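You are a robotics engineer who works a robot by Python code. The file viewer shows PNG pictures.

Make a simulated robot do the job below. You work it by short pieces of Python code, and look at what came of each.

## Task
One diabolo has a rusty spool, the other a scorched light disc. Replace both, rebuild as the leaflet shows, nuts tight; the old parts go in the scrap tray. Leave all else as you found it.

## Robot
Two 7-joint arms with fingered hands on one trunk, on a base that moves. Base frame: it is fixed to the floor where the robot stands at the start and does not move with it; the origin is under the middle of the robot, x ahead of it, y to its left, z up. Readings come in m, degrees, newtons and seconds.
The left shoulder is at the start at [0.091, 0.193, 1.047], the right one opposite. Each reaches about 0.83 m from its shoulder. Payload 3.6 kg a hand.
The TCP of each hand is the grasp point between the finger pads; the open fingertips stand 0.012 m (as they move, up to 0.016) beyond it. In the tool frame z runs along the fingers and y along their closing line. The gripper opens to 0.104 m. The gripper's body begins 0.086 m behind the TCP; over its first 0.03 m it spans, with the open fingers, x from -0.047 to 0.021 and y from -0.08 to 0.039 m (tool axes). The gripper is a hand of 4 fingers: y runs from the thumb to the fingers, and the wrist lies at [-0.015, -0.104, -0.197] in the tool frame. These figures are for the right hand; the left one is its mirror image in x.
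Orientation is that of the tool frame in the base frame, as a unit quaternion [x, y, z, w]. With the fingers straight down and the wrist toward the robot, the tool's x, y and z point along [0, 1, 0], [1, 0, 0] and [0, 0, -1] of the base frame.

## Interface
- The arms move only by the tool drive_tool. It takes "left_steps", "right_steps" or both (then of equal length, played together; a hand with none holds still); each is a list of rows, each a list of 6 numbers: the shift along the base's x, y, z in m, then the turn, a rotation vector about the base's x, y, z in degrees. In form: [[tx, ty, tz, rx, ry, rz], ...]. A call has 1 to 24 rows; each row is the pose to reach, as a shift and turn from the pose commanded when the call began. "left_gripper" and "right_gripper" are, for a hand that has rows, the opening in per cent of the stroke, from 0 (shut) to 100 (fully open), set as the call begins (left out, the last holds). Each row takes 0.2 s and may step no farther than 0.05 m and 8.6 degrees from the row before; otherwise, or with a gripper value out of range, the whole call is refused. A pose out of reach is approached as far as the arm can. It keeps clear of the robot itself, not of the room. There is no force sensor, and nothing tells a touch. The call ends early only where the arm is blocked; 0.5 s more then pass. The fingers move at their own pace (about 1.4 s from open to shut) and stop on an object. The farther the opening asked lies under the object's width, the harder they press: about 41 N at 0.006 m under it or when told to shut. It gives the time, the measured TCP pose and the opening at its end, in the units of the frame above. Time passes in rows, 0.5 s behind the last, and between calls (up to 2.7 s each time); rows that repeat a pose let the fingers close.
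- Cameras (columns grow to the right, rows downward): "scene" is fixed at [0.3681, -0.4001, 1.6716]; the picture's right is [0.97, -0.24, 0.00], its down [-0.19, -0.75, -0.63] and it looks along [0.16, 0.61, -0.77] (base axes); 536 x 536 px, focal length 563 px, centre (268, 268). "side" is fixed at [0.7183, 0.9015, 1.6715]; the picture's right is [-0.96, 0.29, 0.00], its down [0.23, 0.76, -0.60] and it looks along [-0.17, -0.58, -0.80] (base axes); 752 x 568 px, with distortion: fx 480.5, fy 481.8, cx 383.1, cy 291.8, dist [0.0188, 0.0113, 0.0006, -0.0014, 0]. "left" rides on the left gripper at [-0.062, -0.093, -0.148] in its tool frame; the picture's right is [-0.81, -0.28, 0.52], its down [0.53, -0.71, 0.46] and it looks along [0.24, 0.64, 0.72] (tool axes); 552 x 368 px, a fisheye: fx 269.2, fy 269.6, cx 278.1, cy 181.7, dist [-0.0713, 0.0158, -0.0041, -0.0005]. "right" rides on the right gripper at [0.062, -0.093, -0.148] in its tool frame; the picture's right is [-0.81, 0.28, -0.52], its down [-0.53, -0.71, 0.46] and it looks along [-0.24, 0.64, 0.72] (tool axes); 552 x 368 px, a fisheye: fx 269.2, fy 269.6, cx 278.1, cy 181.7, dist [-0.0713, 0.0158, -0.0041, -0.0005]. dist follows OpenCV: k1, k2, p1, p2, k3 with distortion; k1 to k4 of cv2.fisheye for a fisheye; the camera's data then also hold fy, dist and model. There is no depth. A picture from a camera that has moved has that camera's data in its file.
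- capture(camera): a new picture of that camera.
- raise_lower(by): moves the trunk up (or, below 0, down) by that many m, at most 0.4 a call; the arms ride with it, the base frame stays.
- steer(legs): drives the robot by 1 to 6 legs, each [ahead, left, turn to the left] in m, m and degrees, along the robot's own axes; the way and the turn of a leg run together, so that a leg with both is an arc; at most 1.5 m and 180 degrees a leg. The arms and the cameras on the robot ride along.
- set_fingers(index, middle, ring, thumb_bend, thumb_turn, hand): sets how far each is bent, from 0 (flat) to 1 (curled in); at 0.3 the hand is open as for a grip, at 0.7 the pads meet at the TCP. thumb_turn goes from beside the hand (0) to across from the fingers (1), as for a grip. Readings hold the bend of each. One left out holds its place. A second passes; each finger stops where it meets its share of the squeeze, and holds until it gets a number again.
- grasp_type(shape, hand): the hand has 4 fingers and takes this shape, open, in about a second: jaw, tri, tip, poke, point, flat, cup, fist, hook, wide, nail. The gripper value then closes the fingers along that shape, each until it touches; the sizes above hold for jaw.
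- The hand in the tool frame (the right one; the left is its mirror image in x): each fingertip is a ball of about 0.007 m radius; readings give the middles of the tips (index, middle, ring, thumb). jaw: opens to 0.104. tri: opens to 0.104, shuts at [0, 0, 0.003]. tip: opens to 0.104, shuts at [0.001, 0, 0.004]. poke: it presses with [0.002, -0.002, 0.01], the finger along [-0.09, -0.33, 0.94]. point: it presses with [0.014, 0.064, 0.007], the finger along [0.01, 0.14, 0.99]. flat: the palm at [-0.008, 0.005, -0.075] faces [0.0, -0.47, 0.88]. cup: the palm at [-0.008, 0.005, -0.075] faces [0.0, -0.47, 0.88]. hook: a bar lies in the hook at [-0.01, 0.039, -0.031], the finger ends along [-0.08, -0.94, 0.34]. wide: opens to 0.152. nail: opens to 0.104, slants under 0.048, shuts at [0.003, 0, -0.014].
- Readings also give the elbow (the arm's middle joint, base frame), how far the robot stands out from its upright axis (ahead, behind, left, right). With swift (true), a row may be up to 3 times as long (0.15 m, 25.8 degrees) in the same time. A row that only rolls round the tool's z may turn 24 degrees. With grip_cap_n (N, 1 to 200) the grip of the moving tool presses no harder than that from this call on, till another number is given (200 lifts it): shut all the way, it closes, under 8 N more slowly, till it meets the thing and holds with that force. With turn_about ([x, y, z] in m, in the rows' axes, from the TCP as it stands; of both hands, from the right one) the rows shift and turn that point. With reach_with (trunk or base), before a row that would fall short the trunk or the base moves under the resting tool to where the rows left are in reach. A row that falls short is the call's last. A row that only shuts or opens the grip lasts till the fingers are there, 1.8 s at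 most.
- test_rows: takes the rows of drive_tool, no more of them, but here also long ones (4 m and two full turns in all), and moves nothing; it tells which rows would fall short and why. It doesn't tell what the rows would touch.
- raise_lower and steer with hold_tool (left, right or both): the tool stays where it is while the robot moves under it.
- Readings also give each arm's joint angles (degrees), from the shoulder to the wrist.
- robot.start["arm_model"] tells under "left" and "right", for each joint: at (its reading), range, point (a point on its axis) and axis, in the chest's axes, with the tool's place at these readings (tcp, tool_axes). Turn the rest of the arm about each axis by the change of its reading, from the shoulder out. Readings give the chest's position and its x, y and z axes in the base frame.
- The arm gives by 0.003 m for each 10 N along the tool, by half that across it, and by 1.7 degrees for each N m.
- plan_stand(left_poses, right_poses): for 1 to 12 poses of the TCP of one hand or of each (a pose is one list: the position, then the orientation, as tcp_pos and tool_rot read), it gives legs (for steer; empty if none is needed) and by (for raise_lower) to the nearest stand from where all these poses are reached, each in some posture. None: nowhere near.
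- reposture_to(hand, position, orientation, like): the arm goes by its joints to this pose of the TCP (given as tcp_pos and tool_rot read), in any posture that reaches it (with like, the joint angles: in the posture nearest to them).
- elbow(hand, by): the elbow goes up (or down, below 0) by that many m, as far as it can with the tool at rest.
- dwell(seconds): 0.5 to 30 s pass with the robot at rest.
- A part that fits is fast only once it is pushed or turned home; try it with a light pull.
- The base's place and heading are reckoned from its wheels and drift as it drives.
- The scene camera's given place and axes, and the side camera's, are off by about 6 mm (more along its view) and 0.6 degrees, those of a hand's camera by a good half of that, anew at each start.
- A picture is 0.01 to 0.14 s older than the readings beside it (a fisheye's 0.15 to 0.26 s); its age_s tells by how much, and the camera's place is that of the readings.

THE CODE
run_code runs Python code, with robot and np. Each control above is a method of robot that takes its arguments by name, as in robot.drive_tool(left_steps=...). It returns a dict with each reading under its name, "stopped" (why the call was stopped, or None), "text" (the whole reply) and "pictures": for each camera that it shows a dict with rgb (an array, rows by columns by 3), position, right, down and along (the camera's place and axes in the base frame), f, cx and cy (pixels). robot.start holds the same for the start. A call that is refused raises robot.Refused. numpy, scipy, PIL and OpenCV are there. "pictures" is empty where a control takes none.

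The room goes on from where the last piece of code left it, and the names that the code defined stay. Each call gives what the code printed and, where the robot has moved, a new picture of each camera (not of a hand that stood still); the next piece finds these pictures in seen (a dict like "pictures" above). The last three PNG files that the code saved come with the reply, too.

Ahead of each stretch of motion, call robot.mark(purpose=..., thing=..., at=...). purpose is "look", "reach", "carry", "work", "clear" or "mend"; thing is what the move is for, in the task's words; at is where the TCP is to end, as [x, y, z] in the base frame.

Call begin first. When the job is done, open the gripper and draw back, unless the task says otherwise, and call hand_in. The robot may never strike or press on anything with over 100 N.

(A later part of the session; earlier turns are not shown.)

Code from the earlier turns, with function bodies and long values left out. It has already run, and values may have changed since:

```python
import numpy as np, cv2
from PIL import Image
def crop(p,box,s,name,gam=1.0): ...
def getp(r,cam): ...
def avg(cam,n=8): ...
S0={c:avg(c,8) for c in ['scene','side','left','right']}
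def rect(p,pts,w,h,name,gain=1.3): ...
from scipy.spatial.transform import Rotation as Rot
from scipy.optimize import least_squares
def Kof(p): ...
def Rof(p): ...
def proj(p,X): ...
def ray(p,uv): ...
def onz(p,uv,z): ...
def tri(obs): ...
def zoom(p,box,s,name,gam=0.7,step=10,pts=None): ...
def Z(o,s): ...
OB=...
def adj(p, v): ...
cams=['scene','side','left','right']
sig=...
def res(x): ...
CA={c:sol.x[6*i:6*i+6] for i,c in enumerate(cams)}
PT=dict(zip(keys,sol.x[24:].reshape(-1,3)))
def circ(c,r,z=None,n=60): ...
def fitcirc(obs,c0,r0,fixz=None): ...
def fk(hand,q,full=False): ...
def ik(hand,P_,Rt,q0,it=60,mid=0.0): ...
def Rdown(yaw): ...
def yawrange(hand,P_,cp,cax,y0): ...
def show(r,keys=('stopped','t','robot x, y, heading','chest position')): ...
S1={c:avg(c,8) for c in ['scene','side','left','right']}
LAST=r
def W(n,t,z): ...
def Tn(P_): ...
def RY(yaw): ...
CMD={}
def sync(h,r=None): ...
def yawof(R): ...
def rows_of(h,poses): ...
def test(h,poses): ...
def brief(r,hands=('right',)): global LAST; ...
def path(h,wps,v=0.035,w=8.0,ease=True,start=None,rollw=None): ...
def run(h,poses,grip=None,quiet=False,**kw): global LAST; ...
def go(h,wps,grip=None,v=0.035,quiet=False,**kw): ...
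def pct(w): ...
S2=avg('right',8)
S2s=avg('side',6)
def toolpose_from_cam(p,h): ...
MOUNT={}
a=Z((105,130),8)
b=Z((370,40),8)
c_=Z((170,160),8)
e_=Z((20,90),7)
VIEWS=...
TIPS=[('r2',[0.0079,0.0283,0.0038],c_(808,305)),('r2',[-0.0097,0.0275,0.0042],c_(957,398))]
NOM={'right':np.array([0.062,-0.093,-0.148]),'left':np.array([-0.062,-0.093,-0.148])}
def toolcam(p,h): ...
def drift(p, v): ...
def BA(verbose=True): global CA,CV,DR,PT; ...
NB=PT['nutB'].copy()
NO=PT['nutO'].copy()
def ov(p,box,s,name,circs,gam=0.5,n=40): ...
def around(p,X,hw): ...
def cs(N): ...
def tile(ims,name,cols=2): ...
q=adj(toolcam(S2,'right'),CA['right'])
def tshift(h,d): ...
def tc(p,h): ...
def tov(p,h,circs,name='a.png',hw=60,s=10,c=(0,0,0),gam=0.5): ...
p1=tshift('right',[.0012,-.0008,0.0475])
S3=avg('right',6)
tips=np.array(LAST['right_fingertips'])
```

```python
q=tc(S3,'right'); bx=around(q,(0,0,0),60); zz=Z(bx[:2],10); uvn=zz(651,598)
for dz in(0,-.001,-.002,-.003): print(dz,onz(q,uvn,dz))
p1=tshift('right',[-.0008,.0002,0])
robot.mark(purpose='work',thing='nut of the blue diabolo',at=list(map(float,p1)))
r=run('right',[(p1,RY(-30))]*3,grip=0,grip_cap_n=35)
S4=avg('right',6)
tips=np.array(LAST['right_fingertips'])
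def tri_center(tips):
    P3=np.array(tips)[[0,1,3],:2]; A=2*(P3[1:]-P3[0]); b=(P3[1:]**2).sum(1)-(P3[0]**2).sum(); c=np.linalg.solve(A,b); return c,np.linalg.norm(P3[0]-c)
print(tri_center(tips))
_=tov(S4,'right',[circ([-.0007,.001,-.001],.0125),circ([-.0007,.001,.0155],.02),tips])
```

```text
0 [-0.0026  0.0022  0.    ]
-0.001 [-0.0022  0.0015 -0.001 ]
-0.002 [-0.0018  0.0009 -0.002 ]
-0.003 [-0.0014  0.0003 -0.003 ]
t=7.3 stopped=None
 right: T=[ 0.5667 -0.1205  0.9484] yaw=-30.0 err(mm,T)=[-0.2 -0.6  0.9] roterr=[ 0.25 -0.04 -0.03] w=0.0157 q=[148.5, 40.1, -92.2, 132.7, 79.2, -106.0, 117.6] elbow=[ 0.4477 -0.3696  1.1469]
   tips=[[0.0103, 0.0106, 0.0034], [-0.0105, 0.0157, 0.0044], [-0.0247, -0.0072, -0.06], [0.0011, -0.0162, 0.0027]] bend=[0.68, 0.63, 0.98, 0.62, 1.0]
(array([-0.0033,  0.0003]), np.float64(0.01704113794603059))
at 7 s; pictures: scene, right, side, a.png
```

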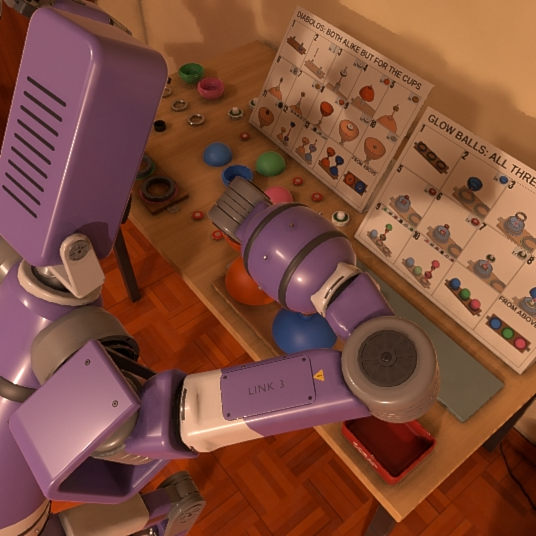

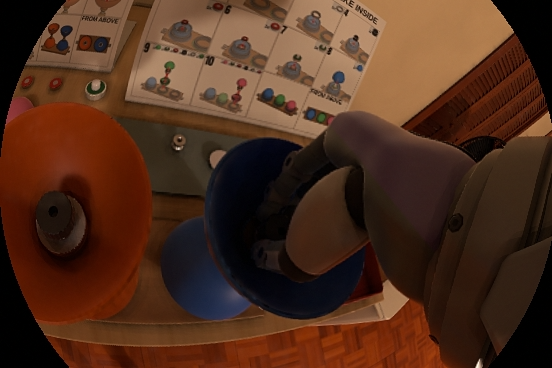

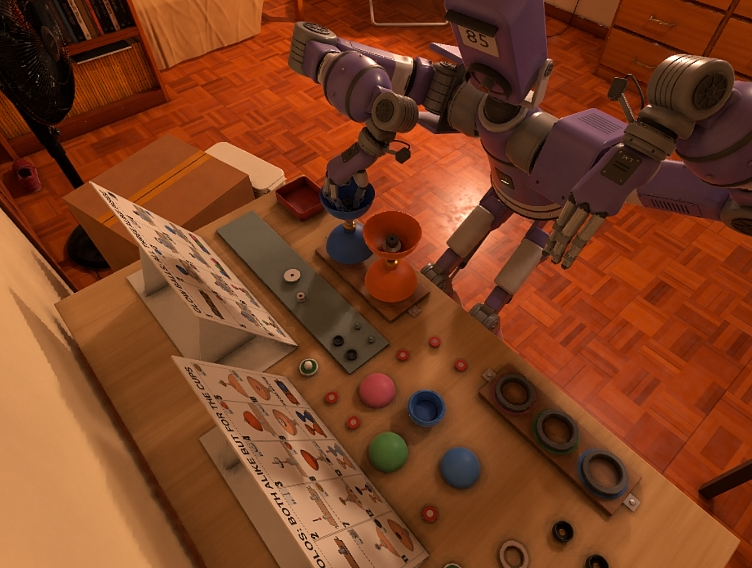

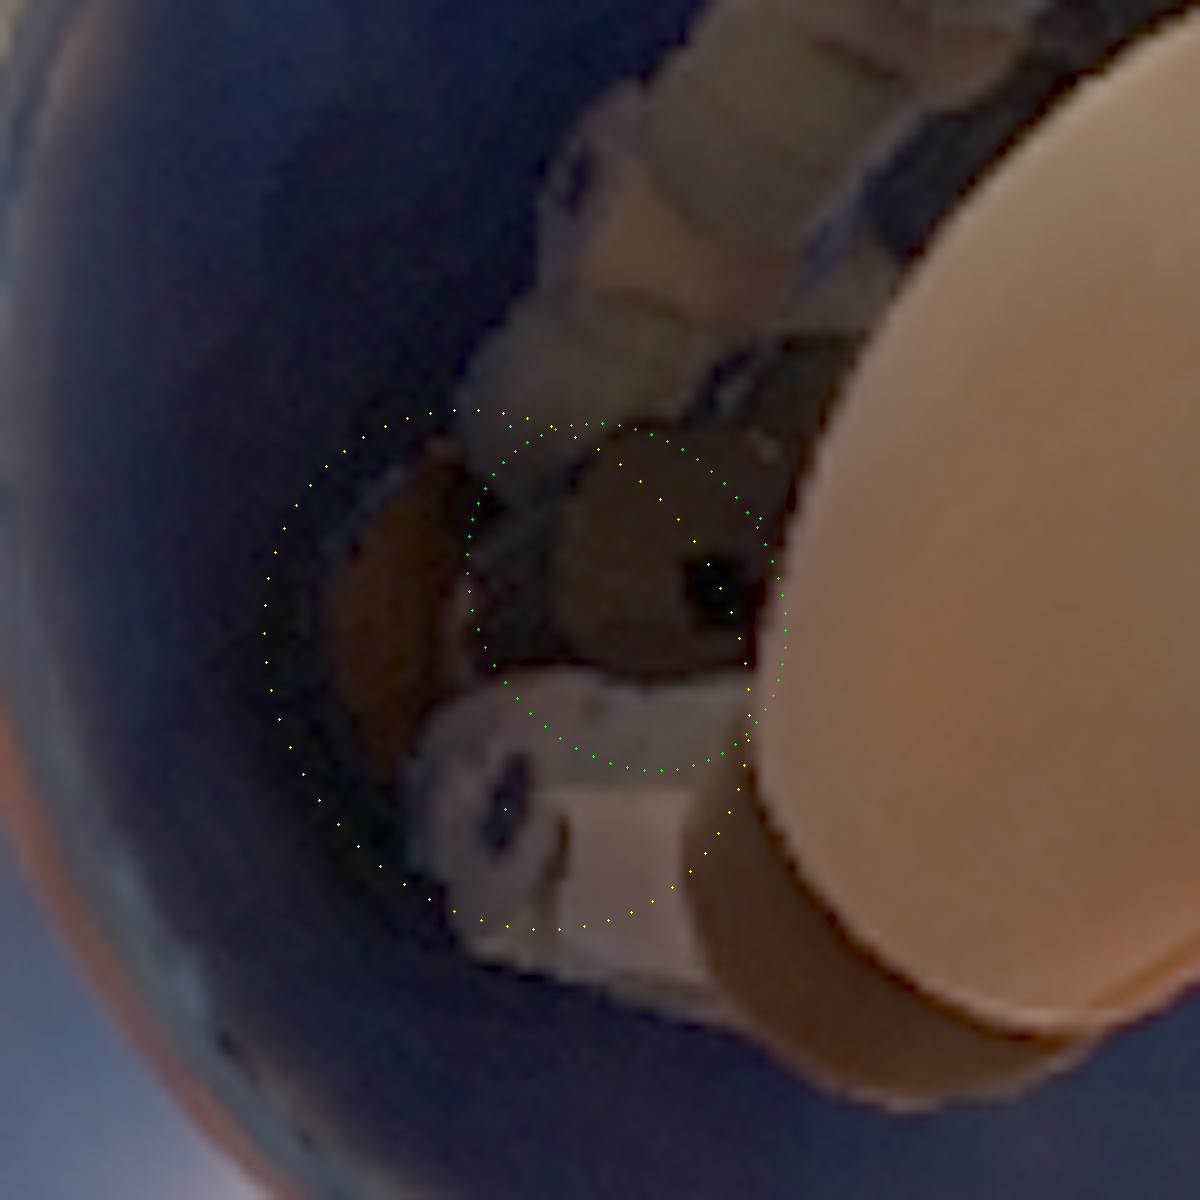

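```python
S4s=avg('side',8); S4c=avg('scene',8)
tile([zoom(S2s,(305,150,395,275),7,None,0.6),zoom(S4s,(305,150,395,275),7,None,0.6)],'a.png')
def flow(A,B,box):
    x0,y0,x1,y1=box
    a=A['f32'][y0:y1,x0:x1].mean(2).astype(np.float32); b=B['f32'].mean(2).astype(np.float32)
    M=np.float32([[1,0,x0],[0,1,y0]])
    try:
        cc,M=cv2.findTransformECC(a,b,M,cv2.MOTION_TRANSLATION,(3,100,1e-5),None,3)
        return np.round(M[:,2]-[x0,y0],2),round(cc,3)
    except Exception as e: return None
print('side lower cup',flow(S2s,S4s,(322,232,362,268)),'waist',flow(S2s,S4s,(338,216,360,234)),'upper cup',flow(S2s,S4s,(316,200,336,222)))
print('scene lower',flow(S0['scene'],S4c,(305,335,342,362)))
for nm,bx in dict(nutO=(40,195,95,255),spool=(168,135,190,158),led=(84,80,110,106),leaf=(240,85,290,115),leaf2=(45,35,110,70)).items(): print(nm,flow(S3,S4,bx))
tile([zoom(S3,(150,120,390,330),3,None,0.5),zoom(S4,(150,120,390,330),3,None,0.5)],'b.png')
print(S3['position'],S4['position'],Rot.from_matrix(Rof(S4).T@Rof(S3)).as_rotvec(degrees=True))
```

```text
side lower cup (array([-0.08, -0.03]), 0.997) waist (array([-0.11, -0.62]), 0.974) upper cup (array([ 0.49, -0.37]), 0.968)
scene lower (array([-8.25, -8.69]), 0.441)
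nutO (array([-3.51, -3.96]), 0.959)
spool (array([ 0.38, -2.87]), 0.951)
led (array([-0.37, -3.09]), 0.986)
leaf (array([ 1.39, -2.58]), 0.998)
leaf2 (array([-0.21, -3.12]), 0.997)
[0.4778 0.1986 1.0954] [0.4788 0.1972 1.0957] [0.0353 0.1482 0.0317]
at 7 s; pictures: a.png, b.png
```

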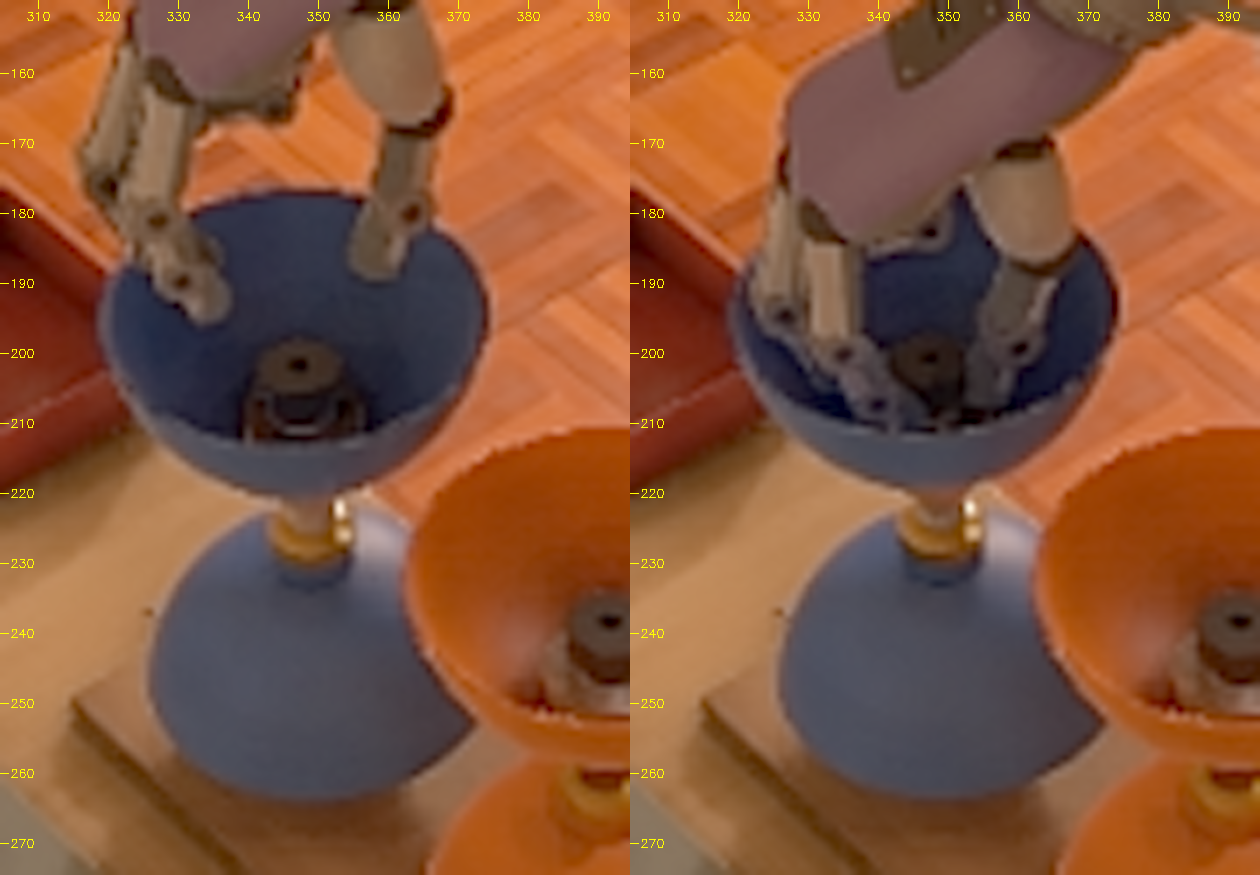

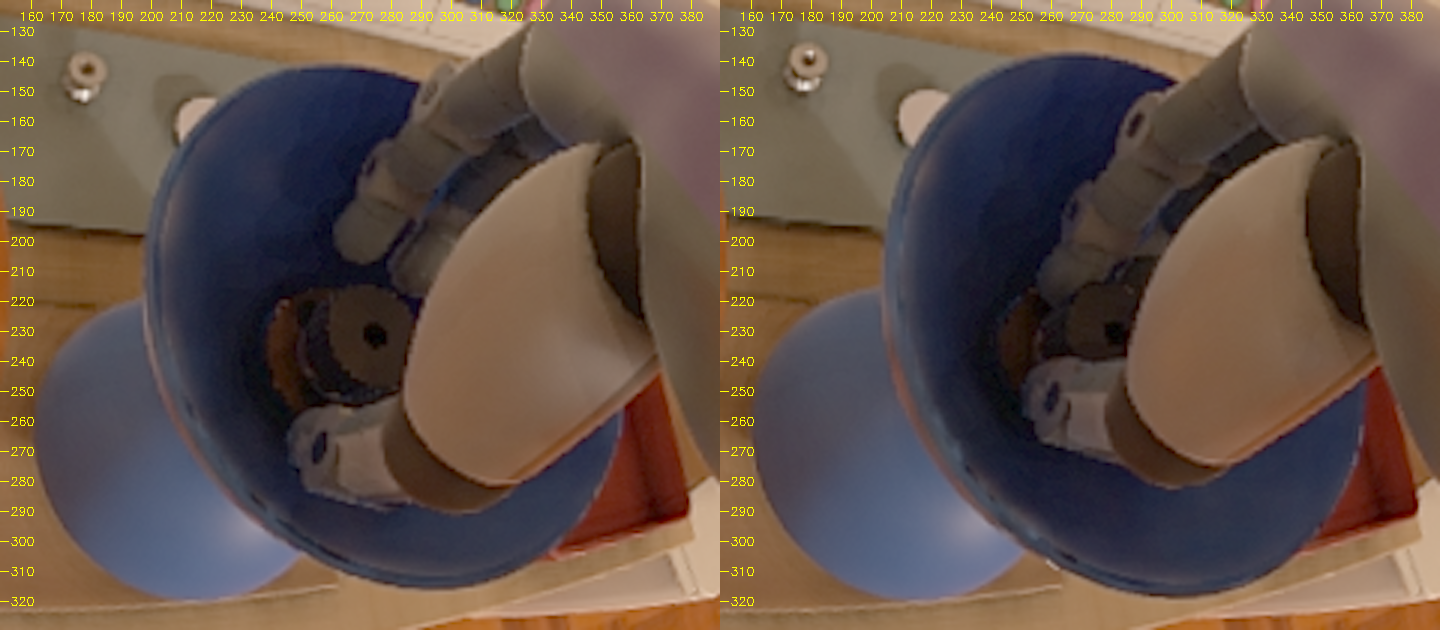

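```python
def fixcam(p,c): return drift(adj(p,CA[c]),DR)
def sph(p,X,r,n=24):
    d=np.array(X)-p['position']; d/=np.linalg.norm(d); a=np.cross(d,[0,0,1.]); a/=np.linalg.norm(a); b=np.cross(d,a); t=np.linspace(0,2*np.pi,n,endpoint=False)
    return X+r*(np.outer(np.cos(t),a)+np.outer(np.sin(t),b))
sd=fixcam(S2s,'side'); P2=W(.5672,-.1206,.995)
t2=np.array([[0.0079,0.0283,0.0038],[-0.0097,0.0275,0.0042],[-0.0008,-0.0281,0.0034]])@RY(-30).T+P2
i1=ov(sd,(315,170,375,220),12,None,[sph(sd,x,.007) for x in t2]+[circ(NB,.0122)],0.55)
sd=fixcam(S4s,'side'); t4=tips[[0,1,3]]@RY(-30).T+CMD['right'][0]
i2=ov(sd,(315,170,375,220),12,None,[sph(sd,x,.007) for x in t4]+[circ(NB,.0122)],0.45)
tile([i1,i2],'a.png')
```

```text
at 7 s; pictures: a.png
```

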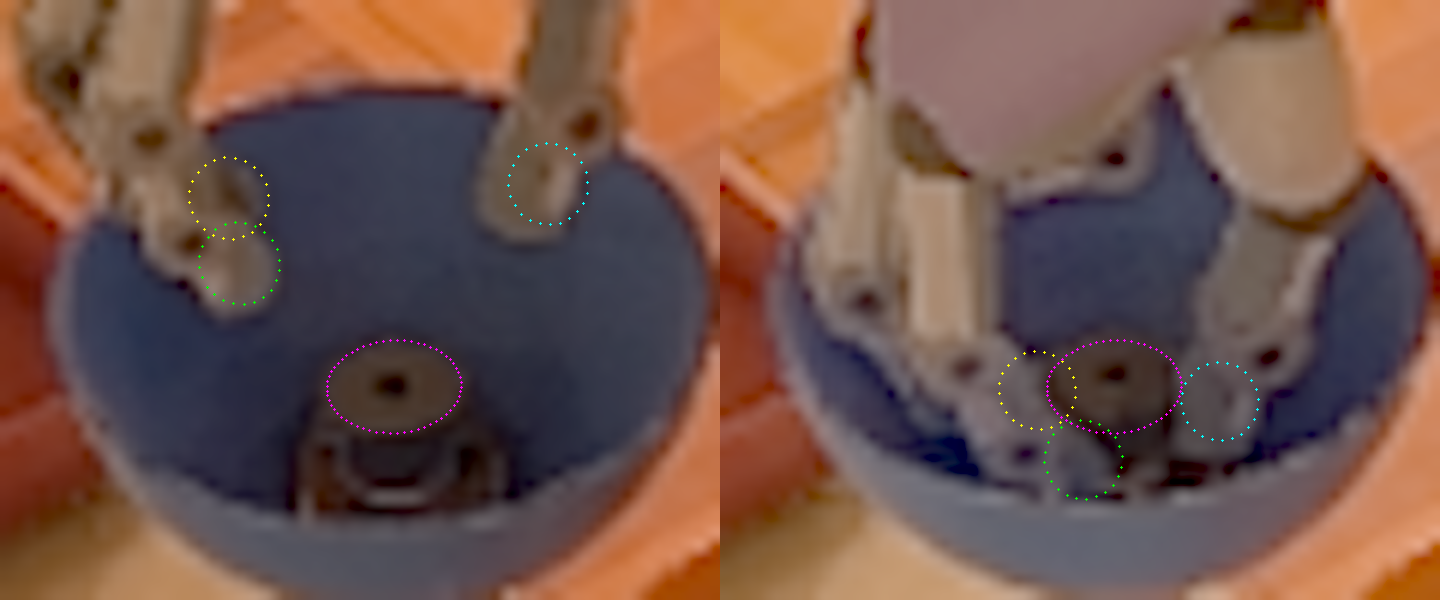

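```python
p1=tshift('right',[0.0,-.0015,-.004])
robot.mark(purpose='mend',thing='nut of the blue diabolo',at=list(map(float,p1)))
r=run('right',[(CMD['right'][0],RY(-30)),(p1,RY(-30))],grip=pct(.032))
S5=avg('right',6); tips=np.array(LAST['right_fingertips'])
i1=tov(S5,'right',[circ([0,0,-.002],.0122),circ([0,0,.0145],.02),tips],None,hw=45,s=8)
print(flow(S3,S5,(240,85,290,115)),flow(S3,S5,(84,80,110,106)))
r=run('right',[(p1,RY(-30))],grip=0,grip_cap_n=25)
S6=avg('right',6); tips=np.array(LAST['right_fingertips']); print(tri_center(tips))
i2=tov(S6,'right',[circ([0,0,-.002],.0122),circ([0,0,.0145],.02),tips],None,hw=45,s=8)
print(flow(S5,S6,(240,85,290,115)),flow(S5,S6,(84,80,110,106)),flow(S5,S6,(40,195,95,255)))
tile([i1,i2],'a.png')
```

```text
t=8.9 stopped=None
 right: T=[ 0.5657 -0.1192  0.9511] yaw=-30.0 err(mm,T)=[ 0.1 -0.1 -0.4] roterr=[ 0.25 -0.04 -0.03] w=0.0318 q=[148.8, 40.0, -91.8, 132.5, 79.8, -106.3, 117.6] elbow=[ 0.4475 -0.3678  1.1485]
   tips=[[0.0093, 0.0228, 0.0037], [-0.0087, 0.0229, 0.0036], [-0.0245, -0.0065, -0.0564], [-0.0004, -0.0243, 0.0029]] bend=[0.57, 0.58, 0.95, 0.57, 1.0]
(array([ 1.29, -2.63]), 0.998) (array([-0.2 , -3.07]), 0.987)
t=10.0 stopped=None
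 right: T=[ 0.566  -0.1191  0.951 ] yaw=-30.0 err(mm,T)=[ 0.4  0.  -0.5] roterr=[ 0.25 -0.04 -0.03] w=0.0179 q=[148.8, 39.9, -91.9, 132.5, 79.8, -106.3, 117.6] elbow=[ 0.4506 -0.3697  1.1484]
   tips=[[0.0076, 0.0129, 0.0043], [-0.0093, 0.0155, 0.004], [-0.0246, -0.006, -0.0582], [-0.0004, -0.0181, 0.0035]] bend=[0.65, 0.64, 0.97, 0.62, 1.0]
(array([-0.0032, -0.0009]), np.float64(0.017466463852409325))
(array([-0.46,  1.14]), 0.996) (array([0.3 , 1.29]), 0.985) (array([1.45, 1.  ]), 0.979)
at 10 s; pictures: scene, right, side, a.png
```

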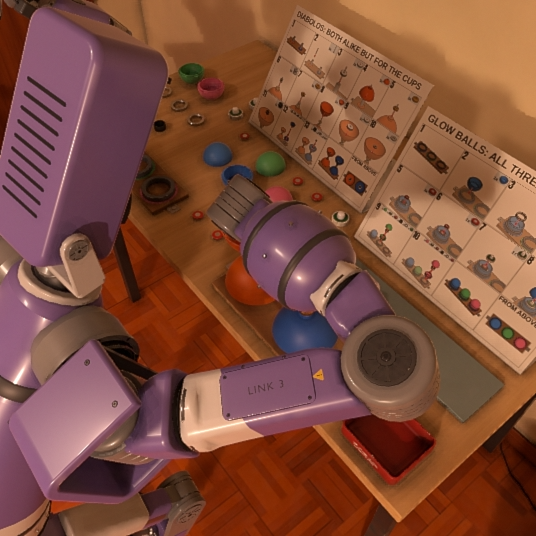

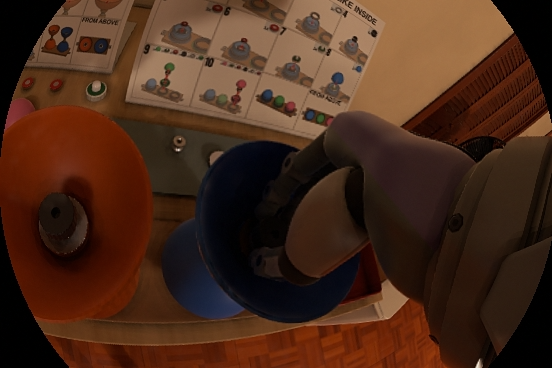

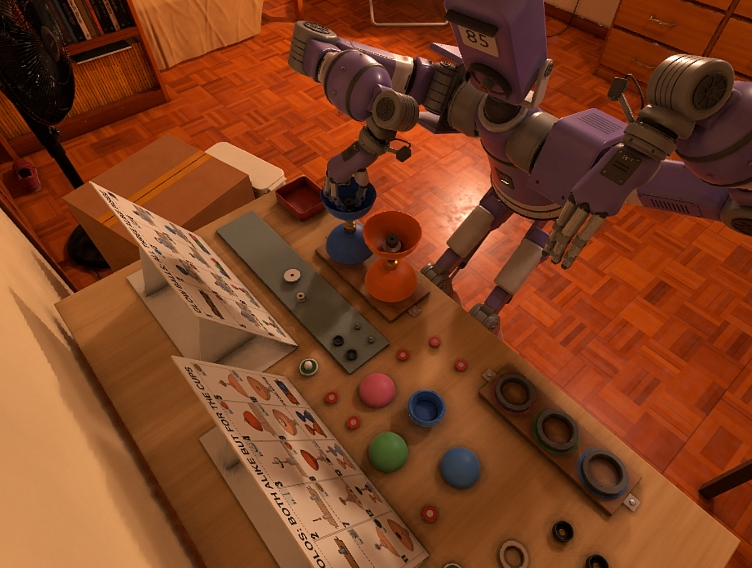

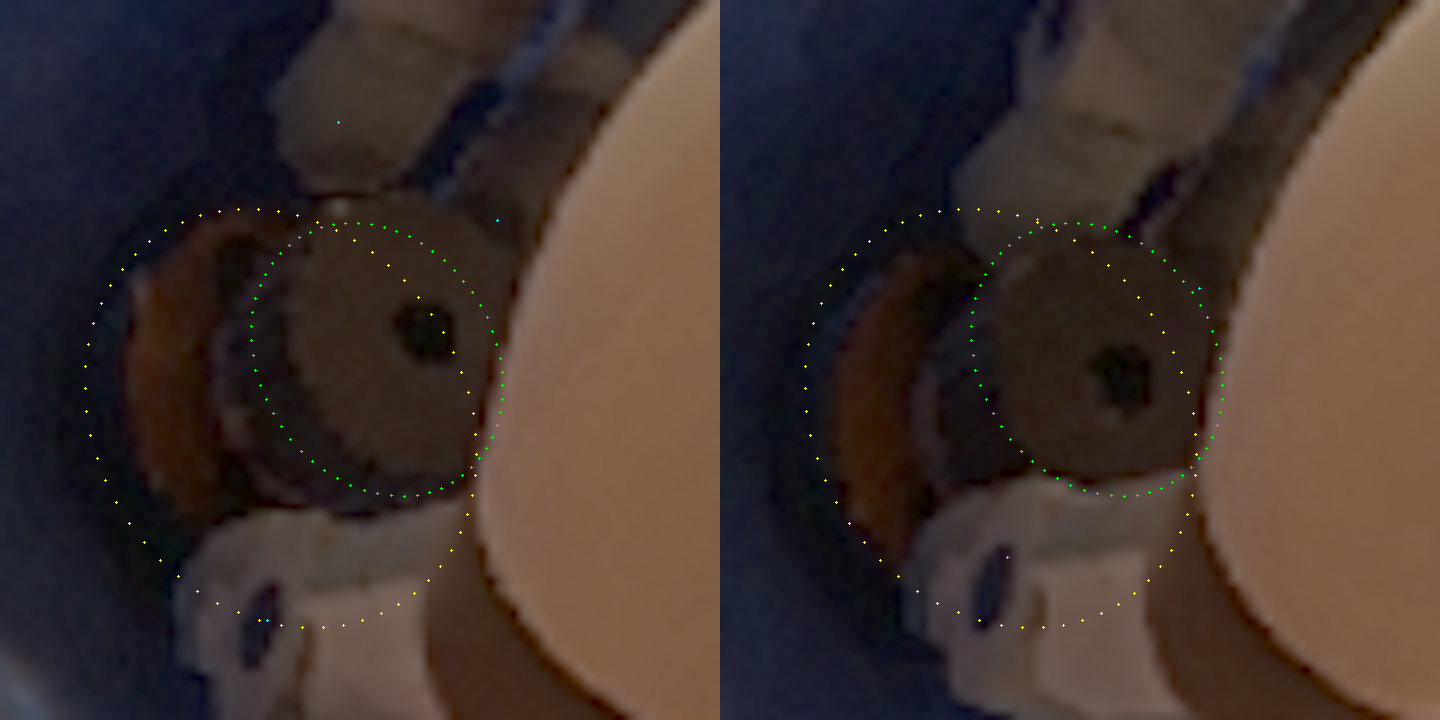

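```python
from scipy.ndimage import map_coordinates, gaussian_filter
def edges(p,pts3,hw=2.5,mask=None,pol=0,gam=0.6):
    im=p['f32'] if 'f32' in p else p['rgb'].astype(np.float32)
    im=255*(np.clip(im,0,255)/255)**gam
    uv=proj(p,pts3); tg=np.roll(uv,-1,0)-np.roll(uv,1,0); nr=np.c_[tg[:,1],-tg[:,0]]; nr/=np.linalg.norm(nr,axis=1)[:,None]
    if ((uv-uv.mean(0))*nr).sum()<0: nr=-nr
    tg=np.c_[-nr[:,1],nr[:,0]]
    s=np.arange(-hw-.5,hw+.51,.1); out=[]
    for i in range(len(uv)):
        if mask is not None and not mask(uv[i],i): continue
        pr=0
        for o in(-.7,0,.7):
            q=uv[i]+np.outer(s,nr[i])+o*tg[i]
            pr=pr+np.array([map_coordinates(im[...,c],[q[:,1],q[:,0]],order=1,mode='nearest') for c in range(3)]).T/3
        g=pr[10:]-pr[:-10]; m=np.linalg.norm(g,axis=1) if pol==0 else np.maximum(pol*g.mean(1),0)*1.7
        k=np.argmax(m)
        if k in(0,len(m)-1) or m[k]<3: continue
        ss=s[5:-5]; w=np.maximum(m-0.7*m[k],0)*(np.abs(ss-ss[k])<1.2); s0=(w*ss).sum()/w.sum()
        out.append((uv[i]+s0*nr[i],m[k],i))
    return out
def cfit(p,c,r,free='xy',hw=2.5,mask=None,pol=0,n=72,iters=2,ret=False):
    x=np.r_[c,r].astype(float); idx=['xyzr'.index(k) for k in free]
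    for it in range(iters):
        E=edges(p,circ(x[:3],x[3],n=n),hw if it==0 else min(hw,1.5),mask,pol)
        D=np.array([ray(p,e[0]) for e in E]); o=p['position']
        def f(y):
            z=x.copy(); z[idx]=y; Q=o+D*((z[2]-o[2])/D[:,2])[:,None]
            return (np.linalg.norm(Q[:,:2]-z[:2],axis=1)-z[3])*1000
        sc=np.linalg.norm(x[:3]-o)/p['f']*1000*0.25
        s=least_squares(f,x[idx],loss='cauchy',f_scale=sc,x_scale=.001); x[idx]=s.x
    if ret: return x,np.median(np.abs(s.fun)),E
    return x,round(float(np.median(np.abs(s.fun))),3),len(E)
S6s=avg('side',6)
for nm,p in(('start',S0['side']),('S2',S2s),('S4',S4s),('now',S6s)):
    q=fixcam(p,'side'); x,e,n=cfit(q,NB+[0,0,.021],.06,'xy',mask=lambda uv,i:(uv[0]<324 or uv[0]>369 or uv[1]>207)); print(nm,Tn(x[:3]),e,n)
```

```text
start [ 0.5675 -0.125   0.9712] 0.715 43
S2 [ 0.5674 -0.1247  0.9712] 0.668 42
S4 [ 0.5679 -0.1244  0.9712] 0.442 28
now [ 0.5675 -0.1202  0.9712] 0.289 30
at 10 s; pictures: none, as the robot has not moved
```

```python
def flow(A,B,box,ch=None,mask=None):
    x0,y0,x1,y1=box
    g=lambda P_:(P_['f32'] if 'f32' in P_ else P_['rgb'].astype(np.float32))
    a=g(A)[y0:y1,x0:x1]; b=g(B)
    yy,xx=np.mgrid[y0:y1,x0:x1].astype(float)
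    def f(x):
        w=np.stack([map_coordinates(b[...,c],[yy+x[1],xx+x[0]],order=1,mode='nearest') for c in range(3)],-1)
        return (w*x[2]-a).ravel()
    best=min(((np.abs(f([u,v,1])).mean(),u,v) for u in np.arange(-6,6.1,1) for v in np.arange(-6,6.1,1)))
    s=least_squares(f,[best[1]+.1,best[2]+.1,1],loss='soft_l1',f_scale=3)
    return np.round(s.x[:2],2)
for nm,p in(('S2',S2s),('S4',S4s),('now',S6s)):
    print(nm,[flow(S0['side'],p,b) for b in[(316,186,324,208),(324,207,340,222),(356,207,369,217),(340,216,358,234),(322,232,362,268)]])
tile([zoom(p,(310,170,385,245),8,None,0.6) for p in(S2s,S6s)],'a.png')
```

```text
S2 [array([0.02, 0.13]), array([0.1 , 0.09]), array([0.1, 0.1]), array([0.08, 0.  ]), array([0.12, 0.08])]
S4 [array([0.14, 0.1 ]), array([ 0.37, -0.9 ]), array([-0.32, -0.89]), array([ 0.13, -0.78]), array([0.12, 0.07])]
now [array([0.14, 0.07]), array([ 1.14, -0.79]), array([ 1.66, -0.93]), array([ 0.44, -0.31]), array([0.1 , 0.09])]
at 10 s; pictures: a.png
```

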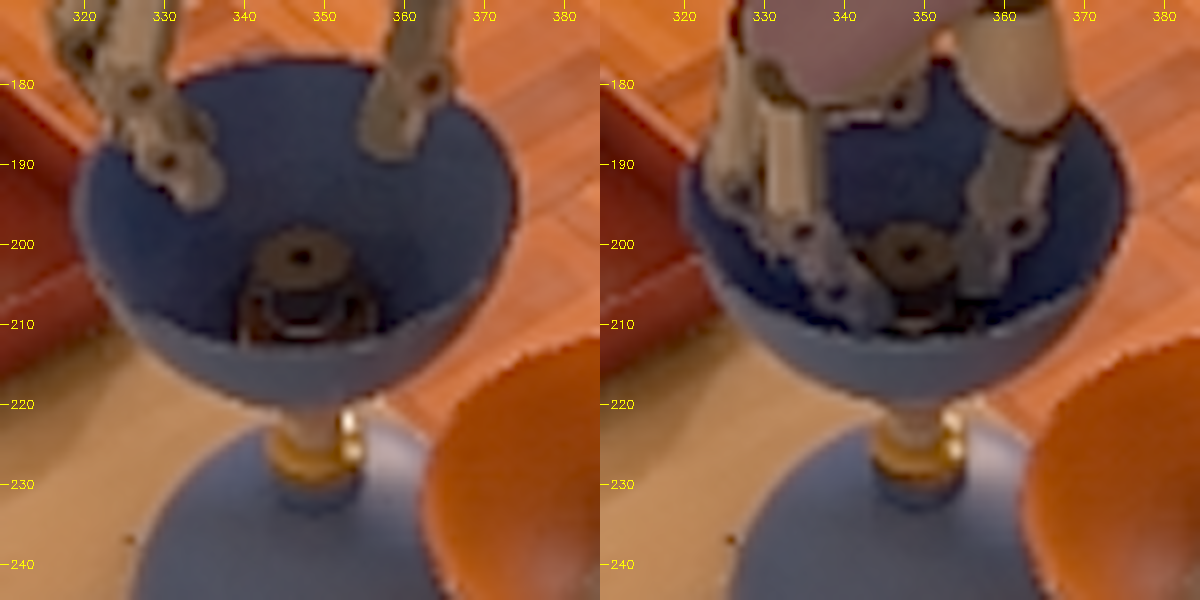

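```python
AXB=W(.5675,-.1222,0)
def turnposes(ax,c,z0,z1,y0,y1,step=16):
    n=int(np.ceil(abs(y1-y0)/step))+1
    wts=np.ones(n); wts[0]=wts[-1]=.5
    f=np.cumsum(wts)/wts.sum()
    return [(np.r_[ax[:2],z0+(z1-z0)*k]-RY(y0+(y1-y0)*k)@np.r_[c,0],RY(y0+(y1-y0)*k)) for k in f]
cB=np.array([-.0028,-.0005]); zB=CMD['right'][0][2]
robot.mark(purpose='work',thing='nut of the blue diabolo',at=[float(AXB[0]),float(AXB[1]),float(zB)])
ps=turnposes(AXB,cB,zB,zB+.0007,-30,150,15)
try: r=run('right',ps)
except robot.Refused as e: print('refused',e)
S7=avg('right',6); S7s=avg('side',6); tips=np.array(LAST['right_fingertips']); print(tri_center(tips))
i1=tov(S7,'right',[circ([0,0,-.002],.0122),circ([0,0,.0145],.02),tips],None,hw=45,s=8)
print([flow(S0['side'],S7s,b) for b in[(324,207,340,222),(356,207,369,217),(340,216,358,234)]])
tile([i1,zoom(S7s,(305,160,395,250),8,None,0.6)],'a.png')
```

```text
t=13.1 stopped=None
 right: T=[ 0.5671 -0.1258  0.9527] yaw=150.3 err(mm,T)=[ 1.4 -1.4  0.5] roterr=[ 0.14 -0.07  0.29] w=0.0162 q=[130.2, 39.0, -78.0, 90.6, 132.4, -106.5, -87.3] elbow=[ 0.4698 -0.3649  1.072 ]
   tips=[[0.0076, 0.0129, 0.0043], [-0.0092, 0.0159, 0.0038], [-0.0253, -0.0044, -0.0665], [-0.0011, -0.0175, 0.0026]] bend=[0.66, 0.63, 1.0, 0.62, 1.0]
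(array([-0.0034, -0.0004]), np.float64(0.017273902233695744))
[array([-0.05,  0.22]), array([-1.92,  1.1 ]), array([0.11, 0.07])]
at 13 s; pictures: scene, right, side, a.png
```

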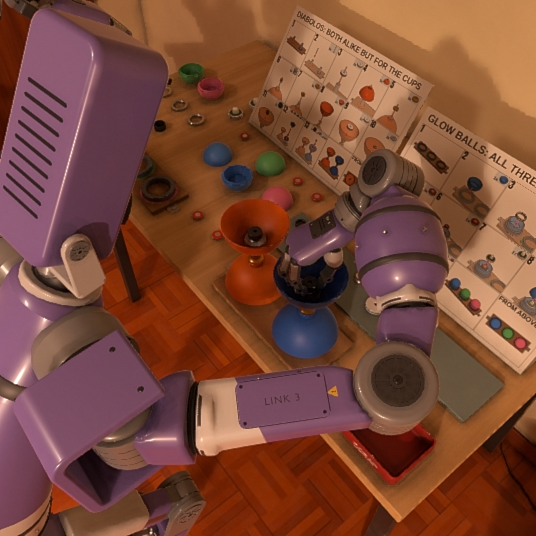

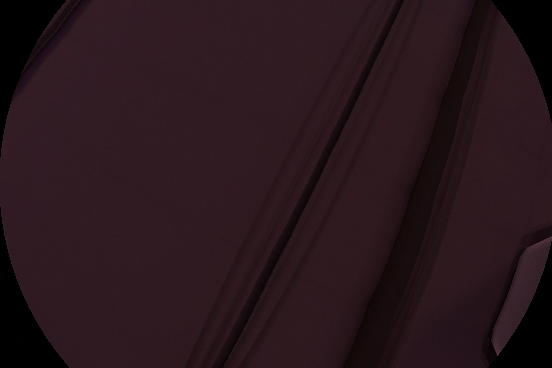

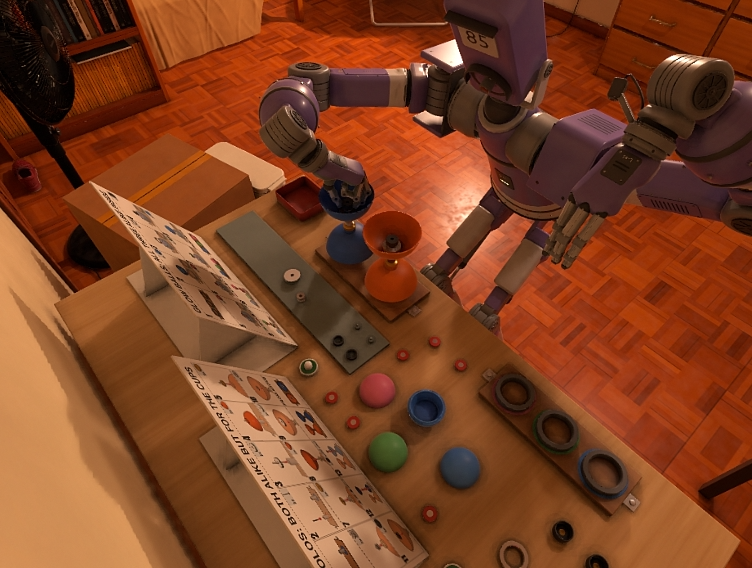

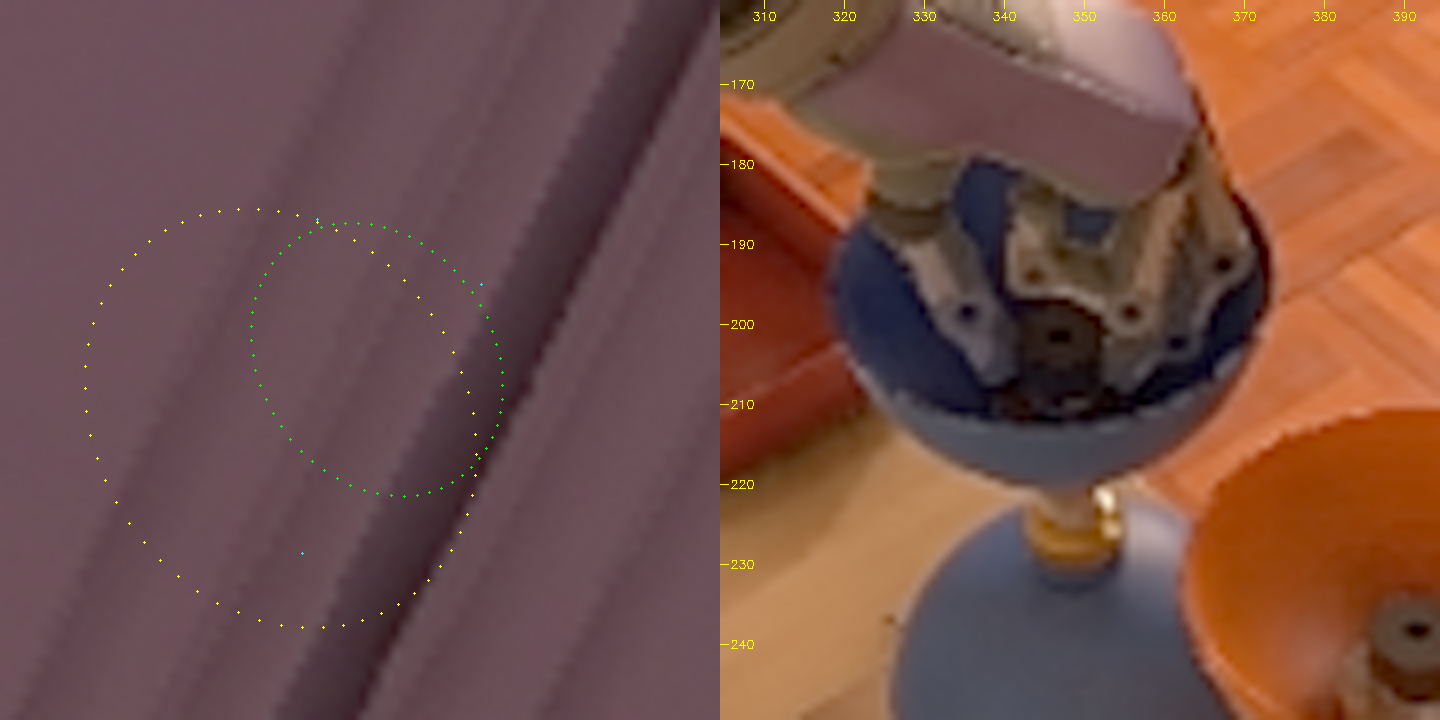

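```python
z1=CMD['right'][0][2]
ps=[(CMD['right'][0],CMD['right'][1])]+turnposes(AXB,np.array([-.001,0]),z1,z1,150,-60,22)
r=run('right',ps,grip=pct(.035))
S8=avg('right',8); tips=np.array(LAST['right_fingertips'])
i1=tov(S8,'right',[circ([0,0,-.002],.0122),circ([0,0,.0145],.02),tips],None,hw=45,s=8,gam=0.4)
i2=tov(S5,'right',[circ([0,0,-.002],.0122),circ([0,0,.0145],.02),tips],None,hw=45,s=8,gam=0.4)
tile([i2,i1],'a.png')
```

```text
t=16.8 stopped=None
 right: T=[ 0.5686 -0.1206  0.9525] yaw=-60.1 err(mm,T)=[0.2 1.1 0.3] roterr=[-0.11 -0.12 -0.09] w=0.0359 q=[155.8, 29.9, -101.2, 121.6, 93.9, -111.6, 144.6] elbow=[ 0.46   -0.3206  1.1872]
   tips=[[0.0093, 0.0236, 0.0044], [-0.0082, 0.0249, 0.0038], [-0.0256, -0.007, -0.056], [-0.0004, -0.0256, 0.0034]] bend=[0.57, 0.56, 0.95, 0.55, 1.0]
at 17 s; pictures: scene, right, side, a.png
```

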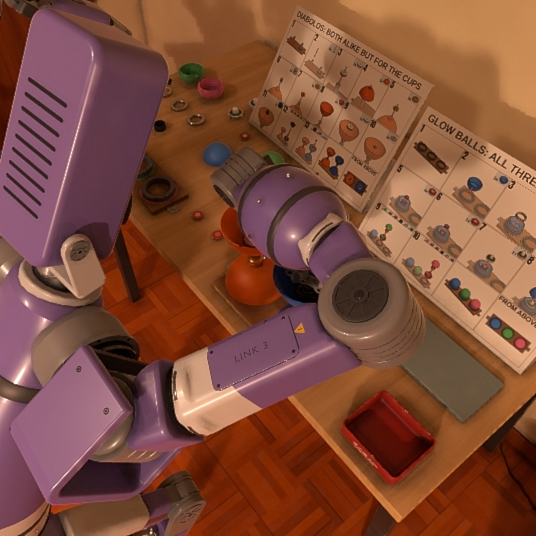

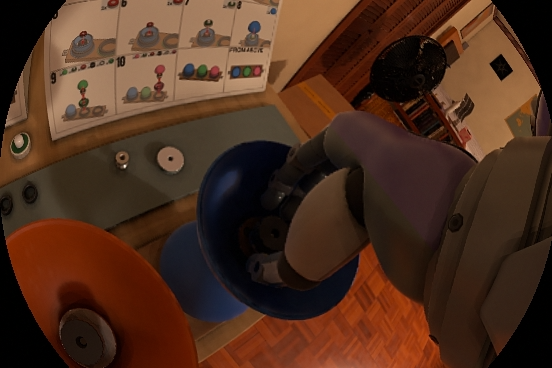

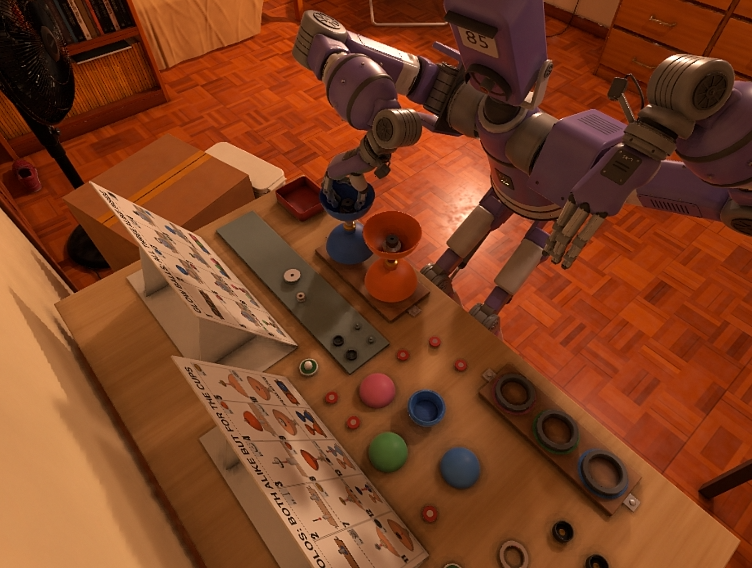

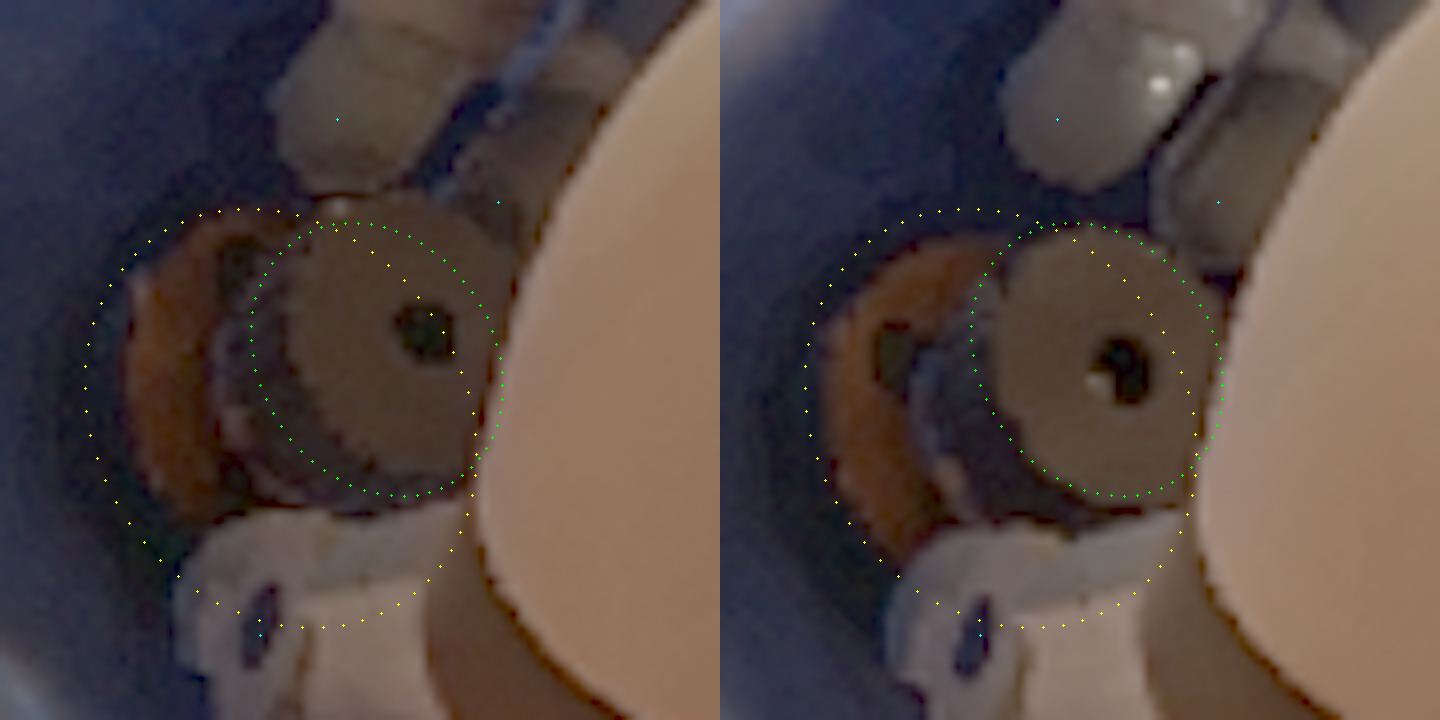

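```python
def nutgap(S,c0,name=None,h='right',rn=.0122,zn=-.002,dz=.017):
    q=tc(S,h); u0=proj(q,[c0[0],c0[1],zn])[0]
    sg=1 if h=='right' else -1
    mk=lambda uv,i:(sg*(uv[0]-u0[0])<6 and uv[1]<u0[1]+13)
    xn,e1,E1=cfit(q,[c0[0],c0[1],zn],rn,'xy',hw=2,mask=mk,ret=True)
    mk2=lambda uv,i:(sg*(uv[0]-u0[0])<-19 and uv[1]<u0[1]+21)
    xd,e2,E2=cfit(q,[xn[0],xn[1],zn+dz],.02,'xy',hw=3,mask=mk2,pol=-1,ret=True)
    dr=xd[:3]-q['position']; dr/=dr[2]
    k=np.dot(xn[:2]-xd[:2],dr[:2])/np.dot(dr[:2],dr[:2])
    print('nut',xn,e1,'disc',xd,e2,'gap',dz+k,'resid',xd[:2]+k*dr[:2]-xn[:2])
    bx=around(q,xn[:3],45); im=ov(q,bx,8,None,[circ(xn[:3],rn),circ(xd[:3],.02)],0.4)
    for e in E1+E2: cv2.circle(im,(int((e[0][0]-bx[0]+.5)*8),int((e[0][1]-bx[1]+.5)*8)),1,(255,0,0),-1)
    return xn,im
x5,i1=nutgap(S5,(-.0025,.0040)); x8,i2=nutgap(S8,(-.0025,.0003)); x3,i3=nutgap(S3,(-.0018,.0009))
tile([i1,i2,i3],'a.png')
```

```text
nut [-0.0013  0.0044 -0.002   0.0122] 0.2888806289192761 disc [-0.0033  0.0031  0.015   0.02  ] 0.13488178012568963 gap 0.017084717263728184 resid [-0.002  -0.0013]
nut [-0.002   0.0006 -0.002   0.0122] 0.19756046359555718 disc [-0.0028 -0.001   0.015   0.02  ] 0.234373149684549 gap 0.01832767852412004 resid [-0.0013 -0.0009]
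nut [-0.0017  0.0011 -0.002   0.0122] 0.21220559996348953 disc [-0.0031  0.      0.015   0.02  ] 0.1630826273541497 gap 0.017242106210816007 resid [-0.0015 -0.001 ]
at 17 s; pictures: a.png
```

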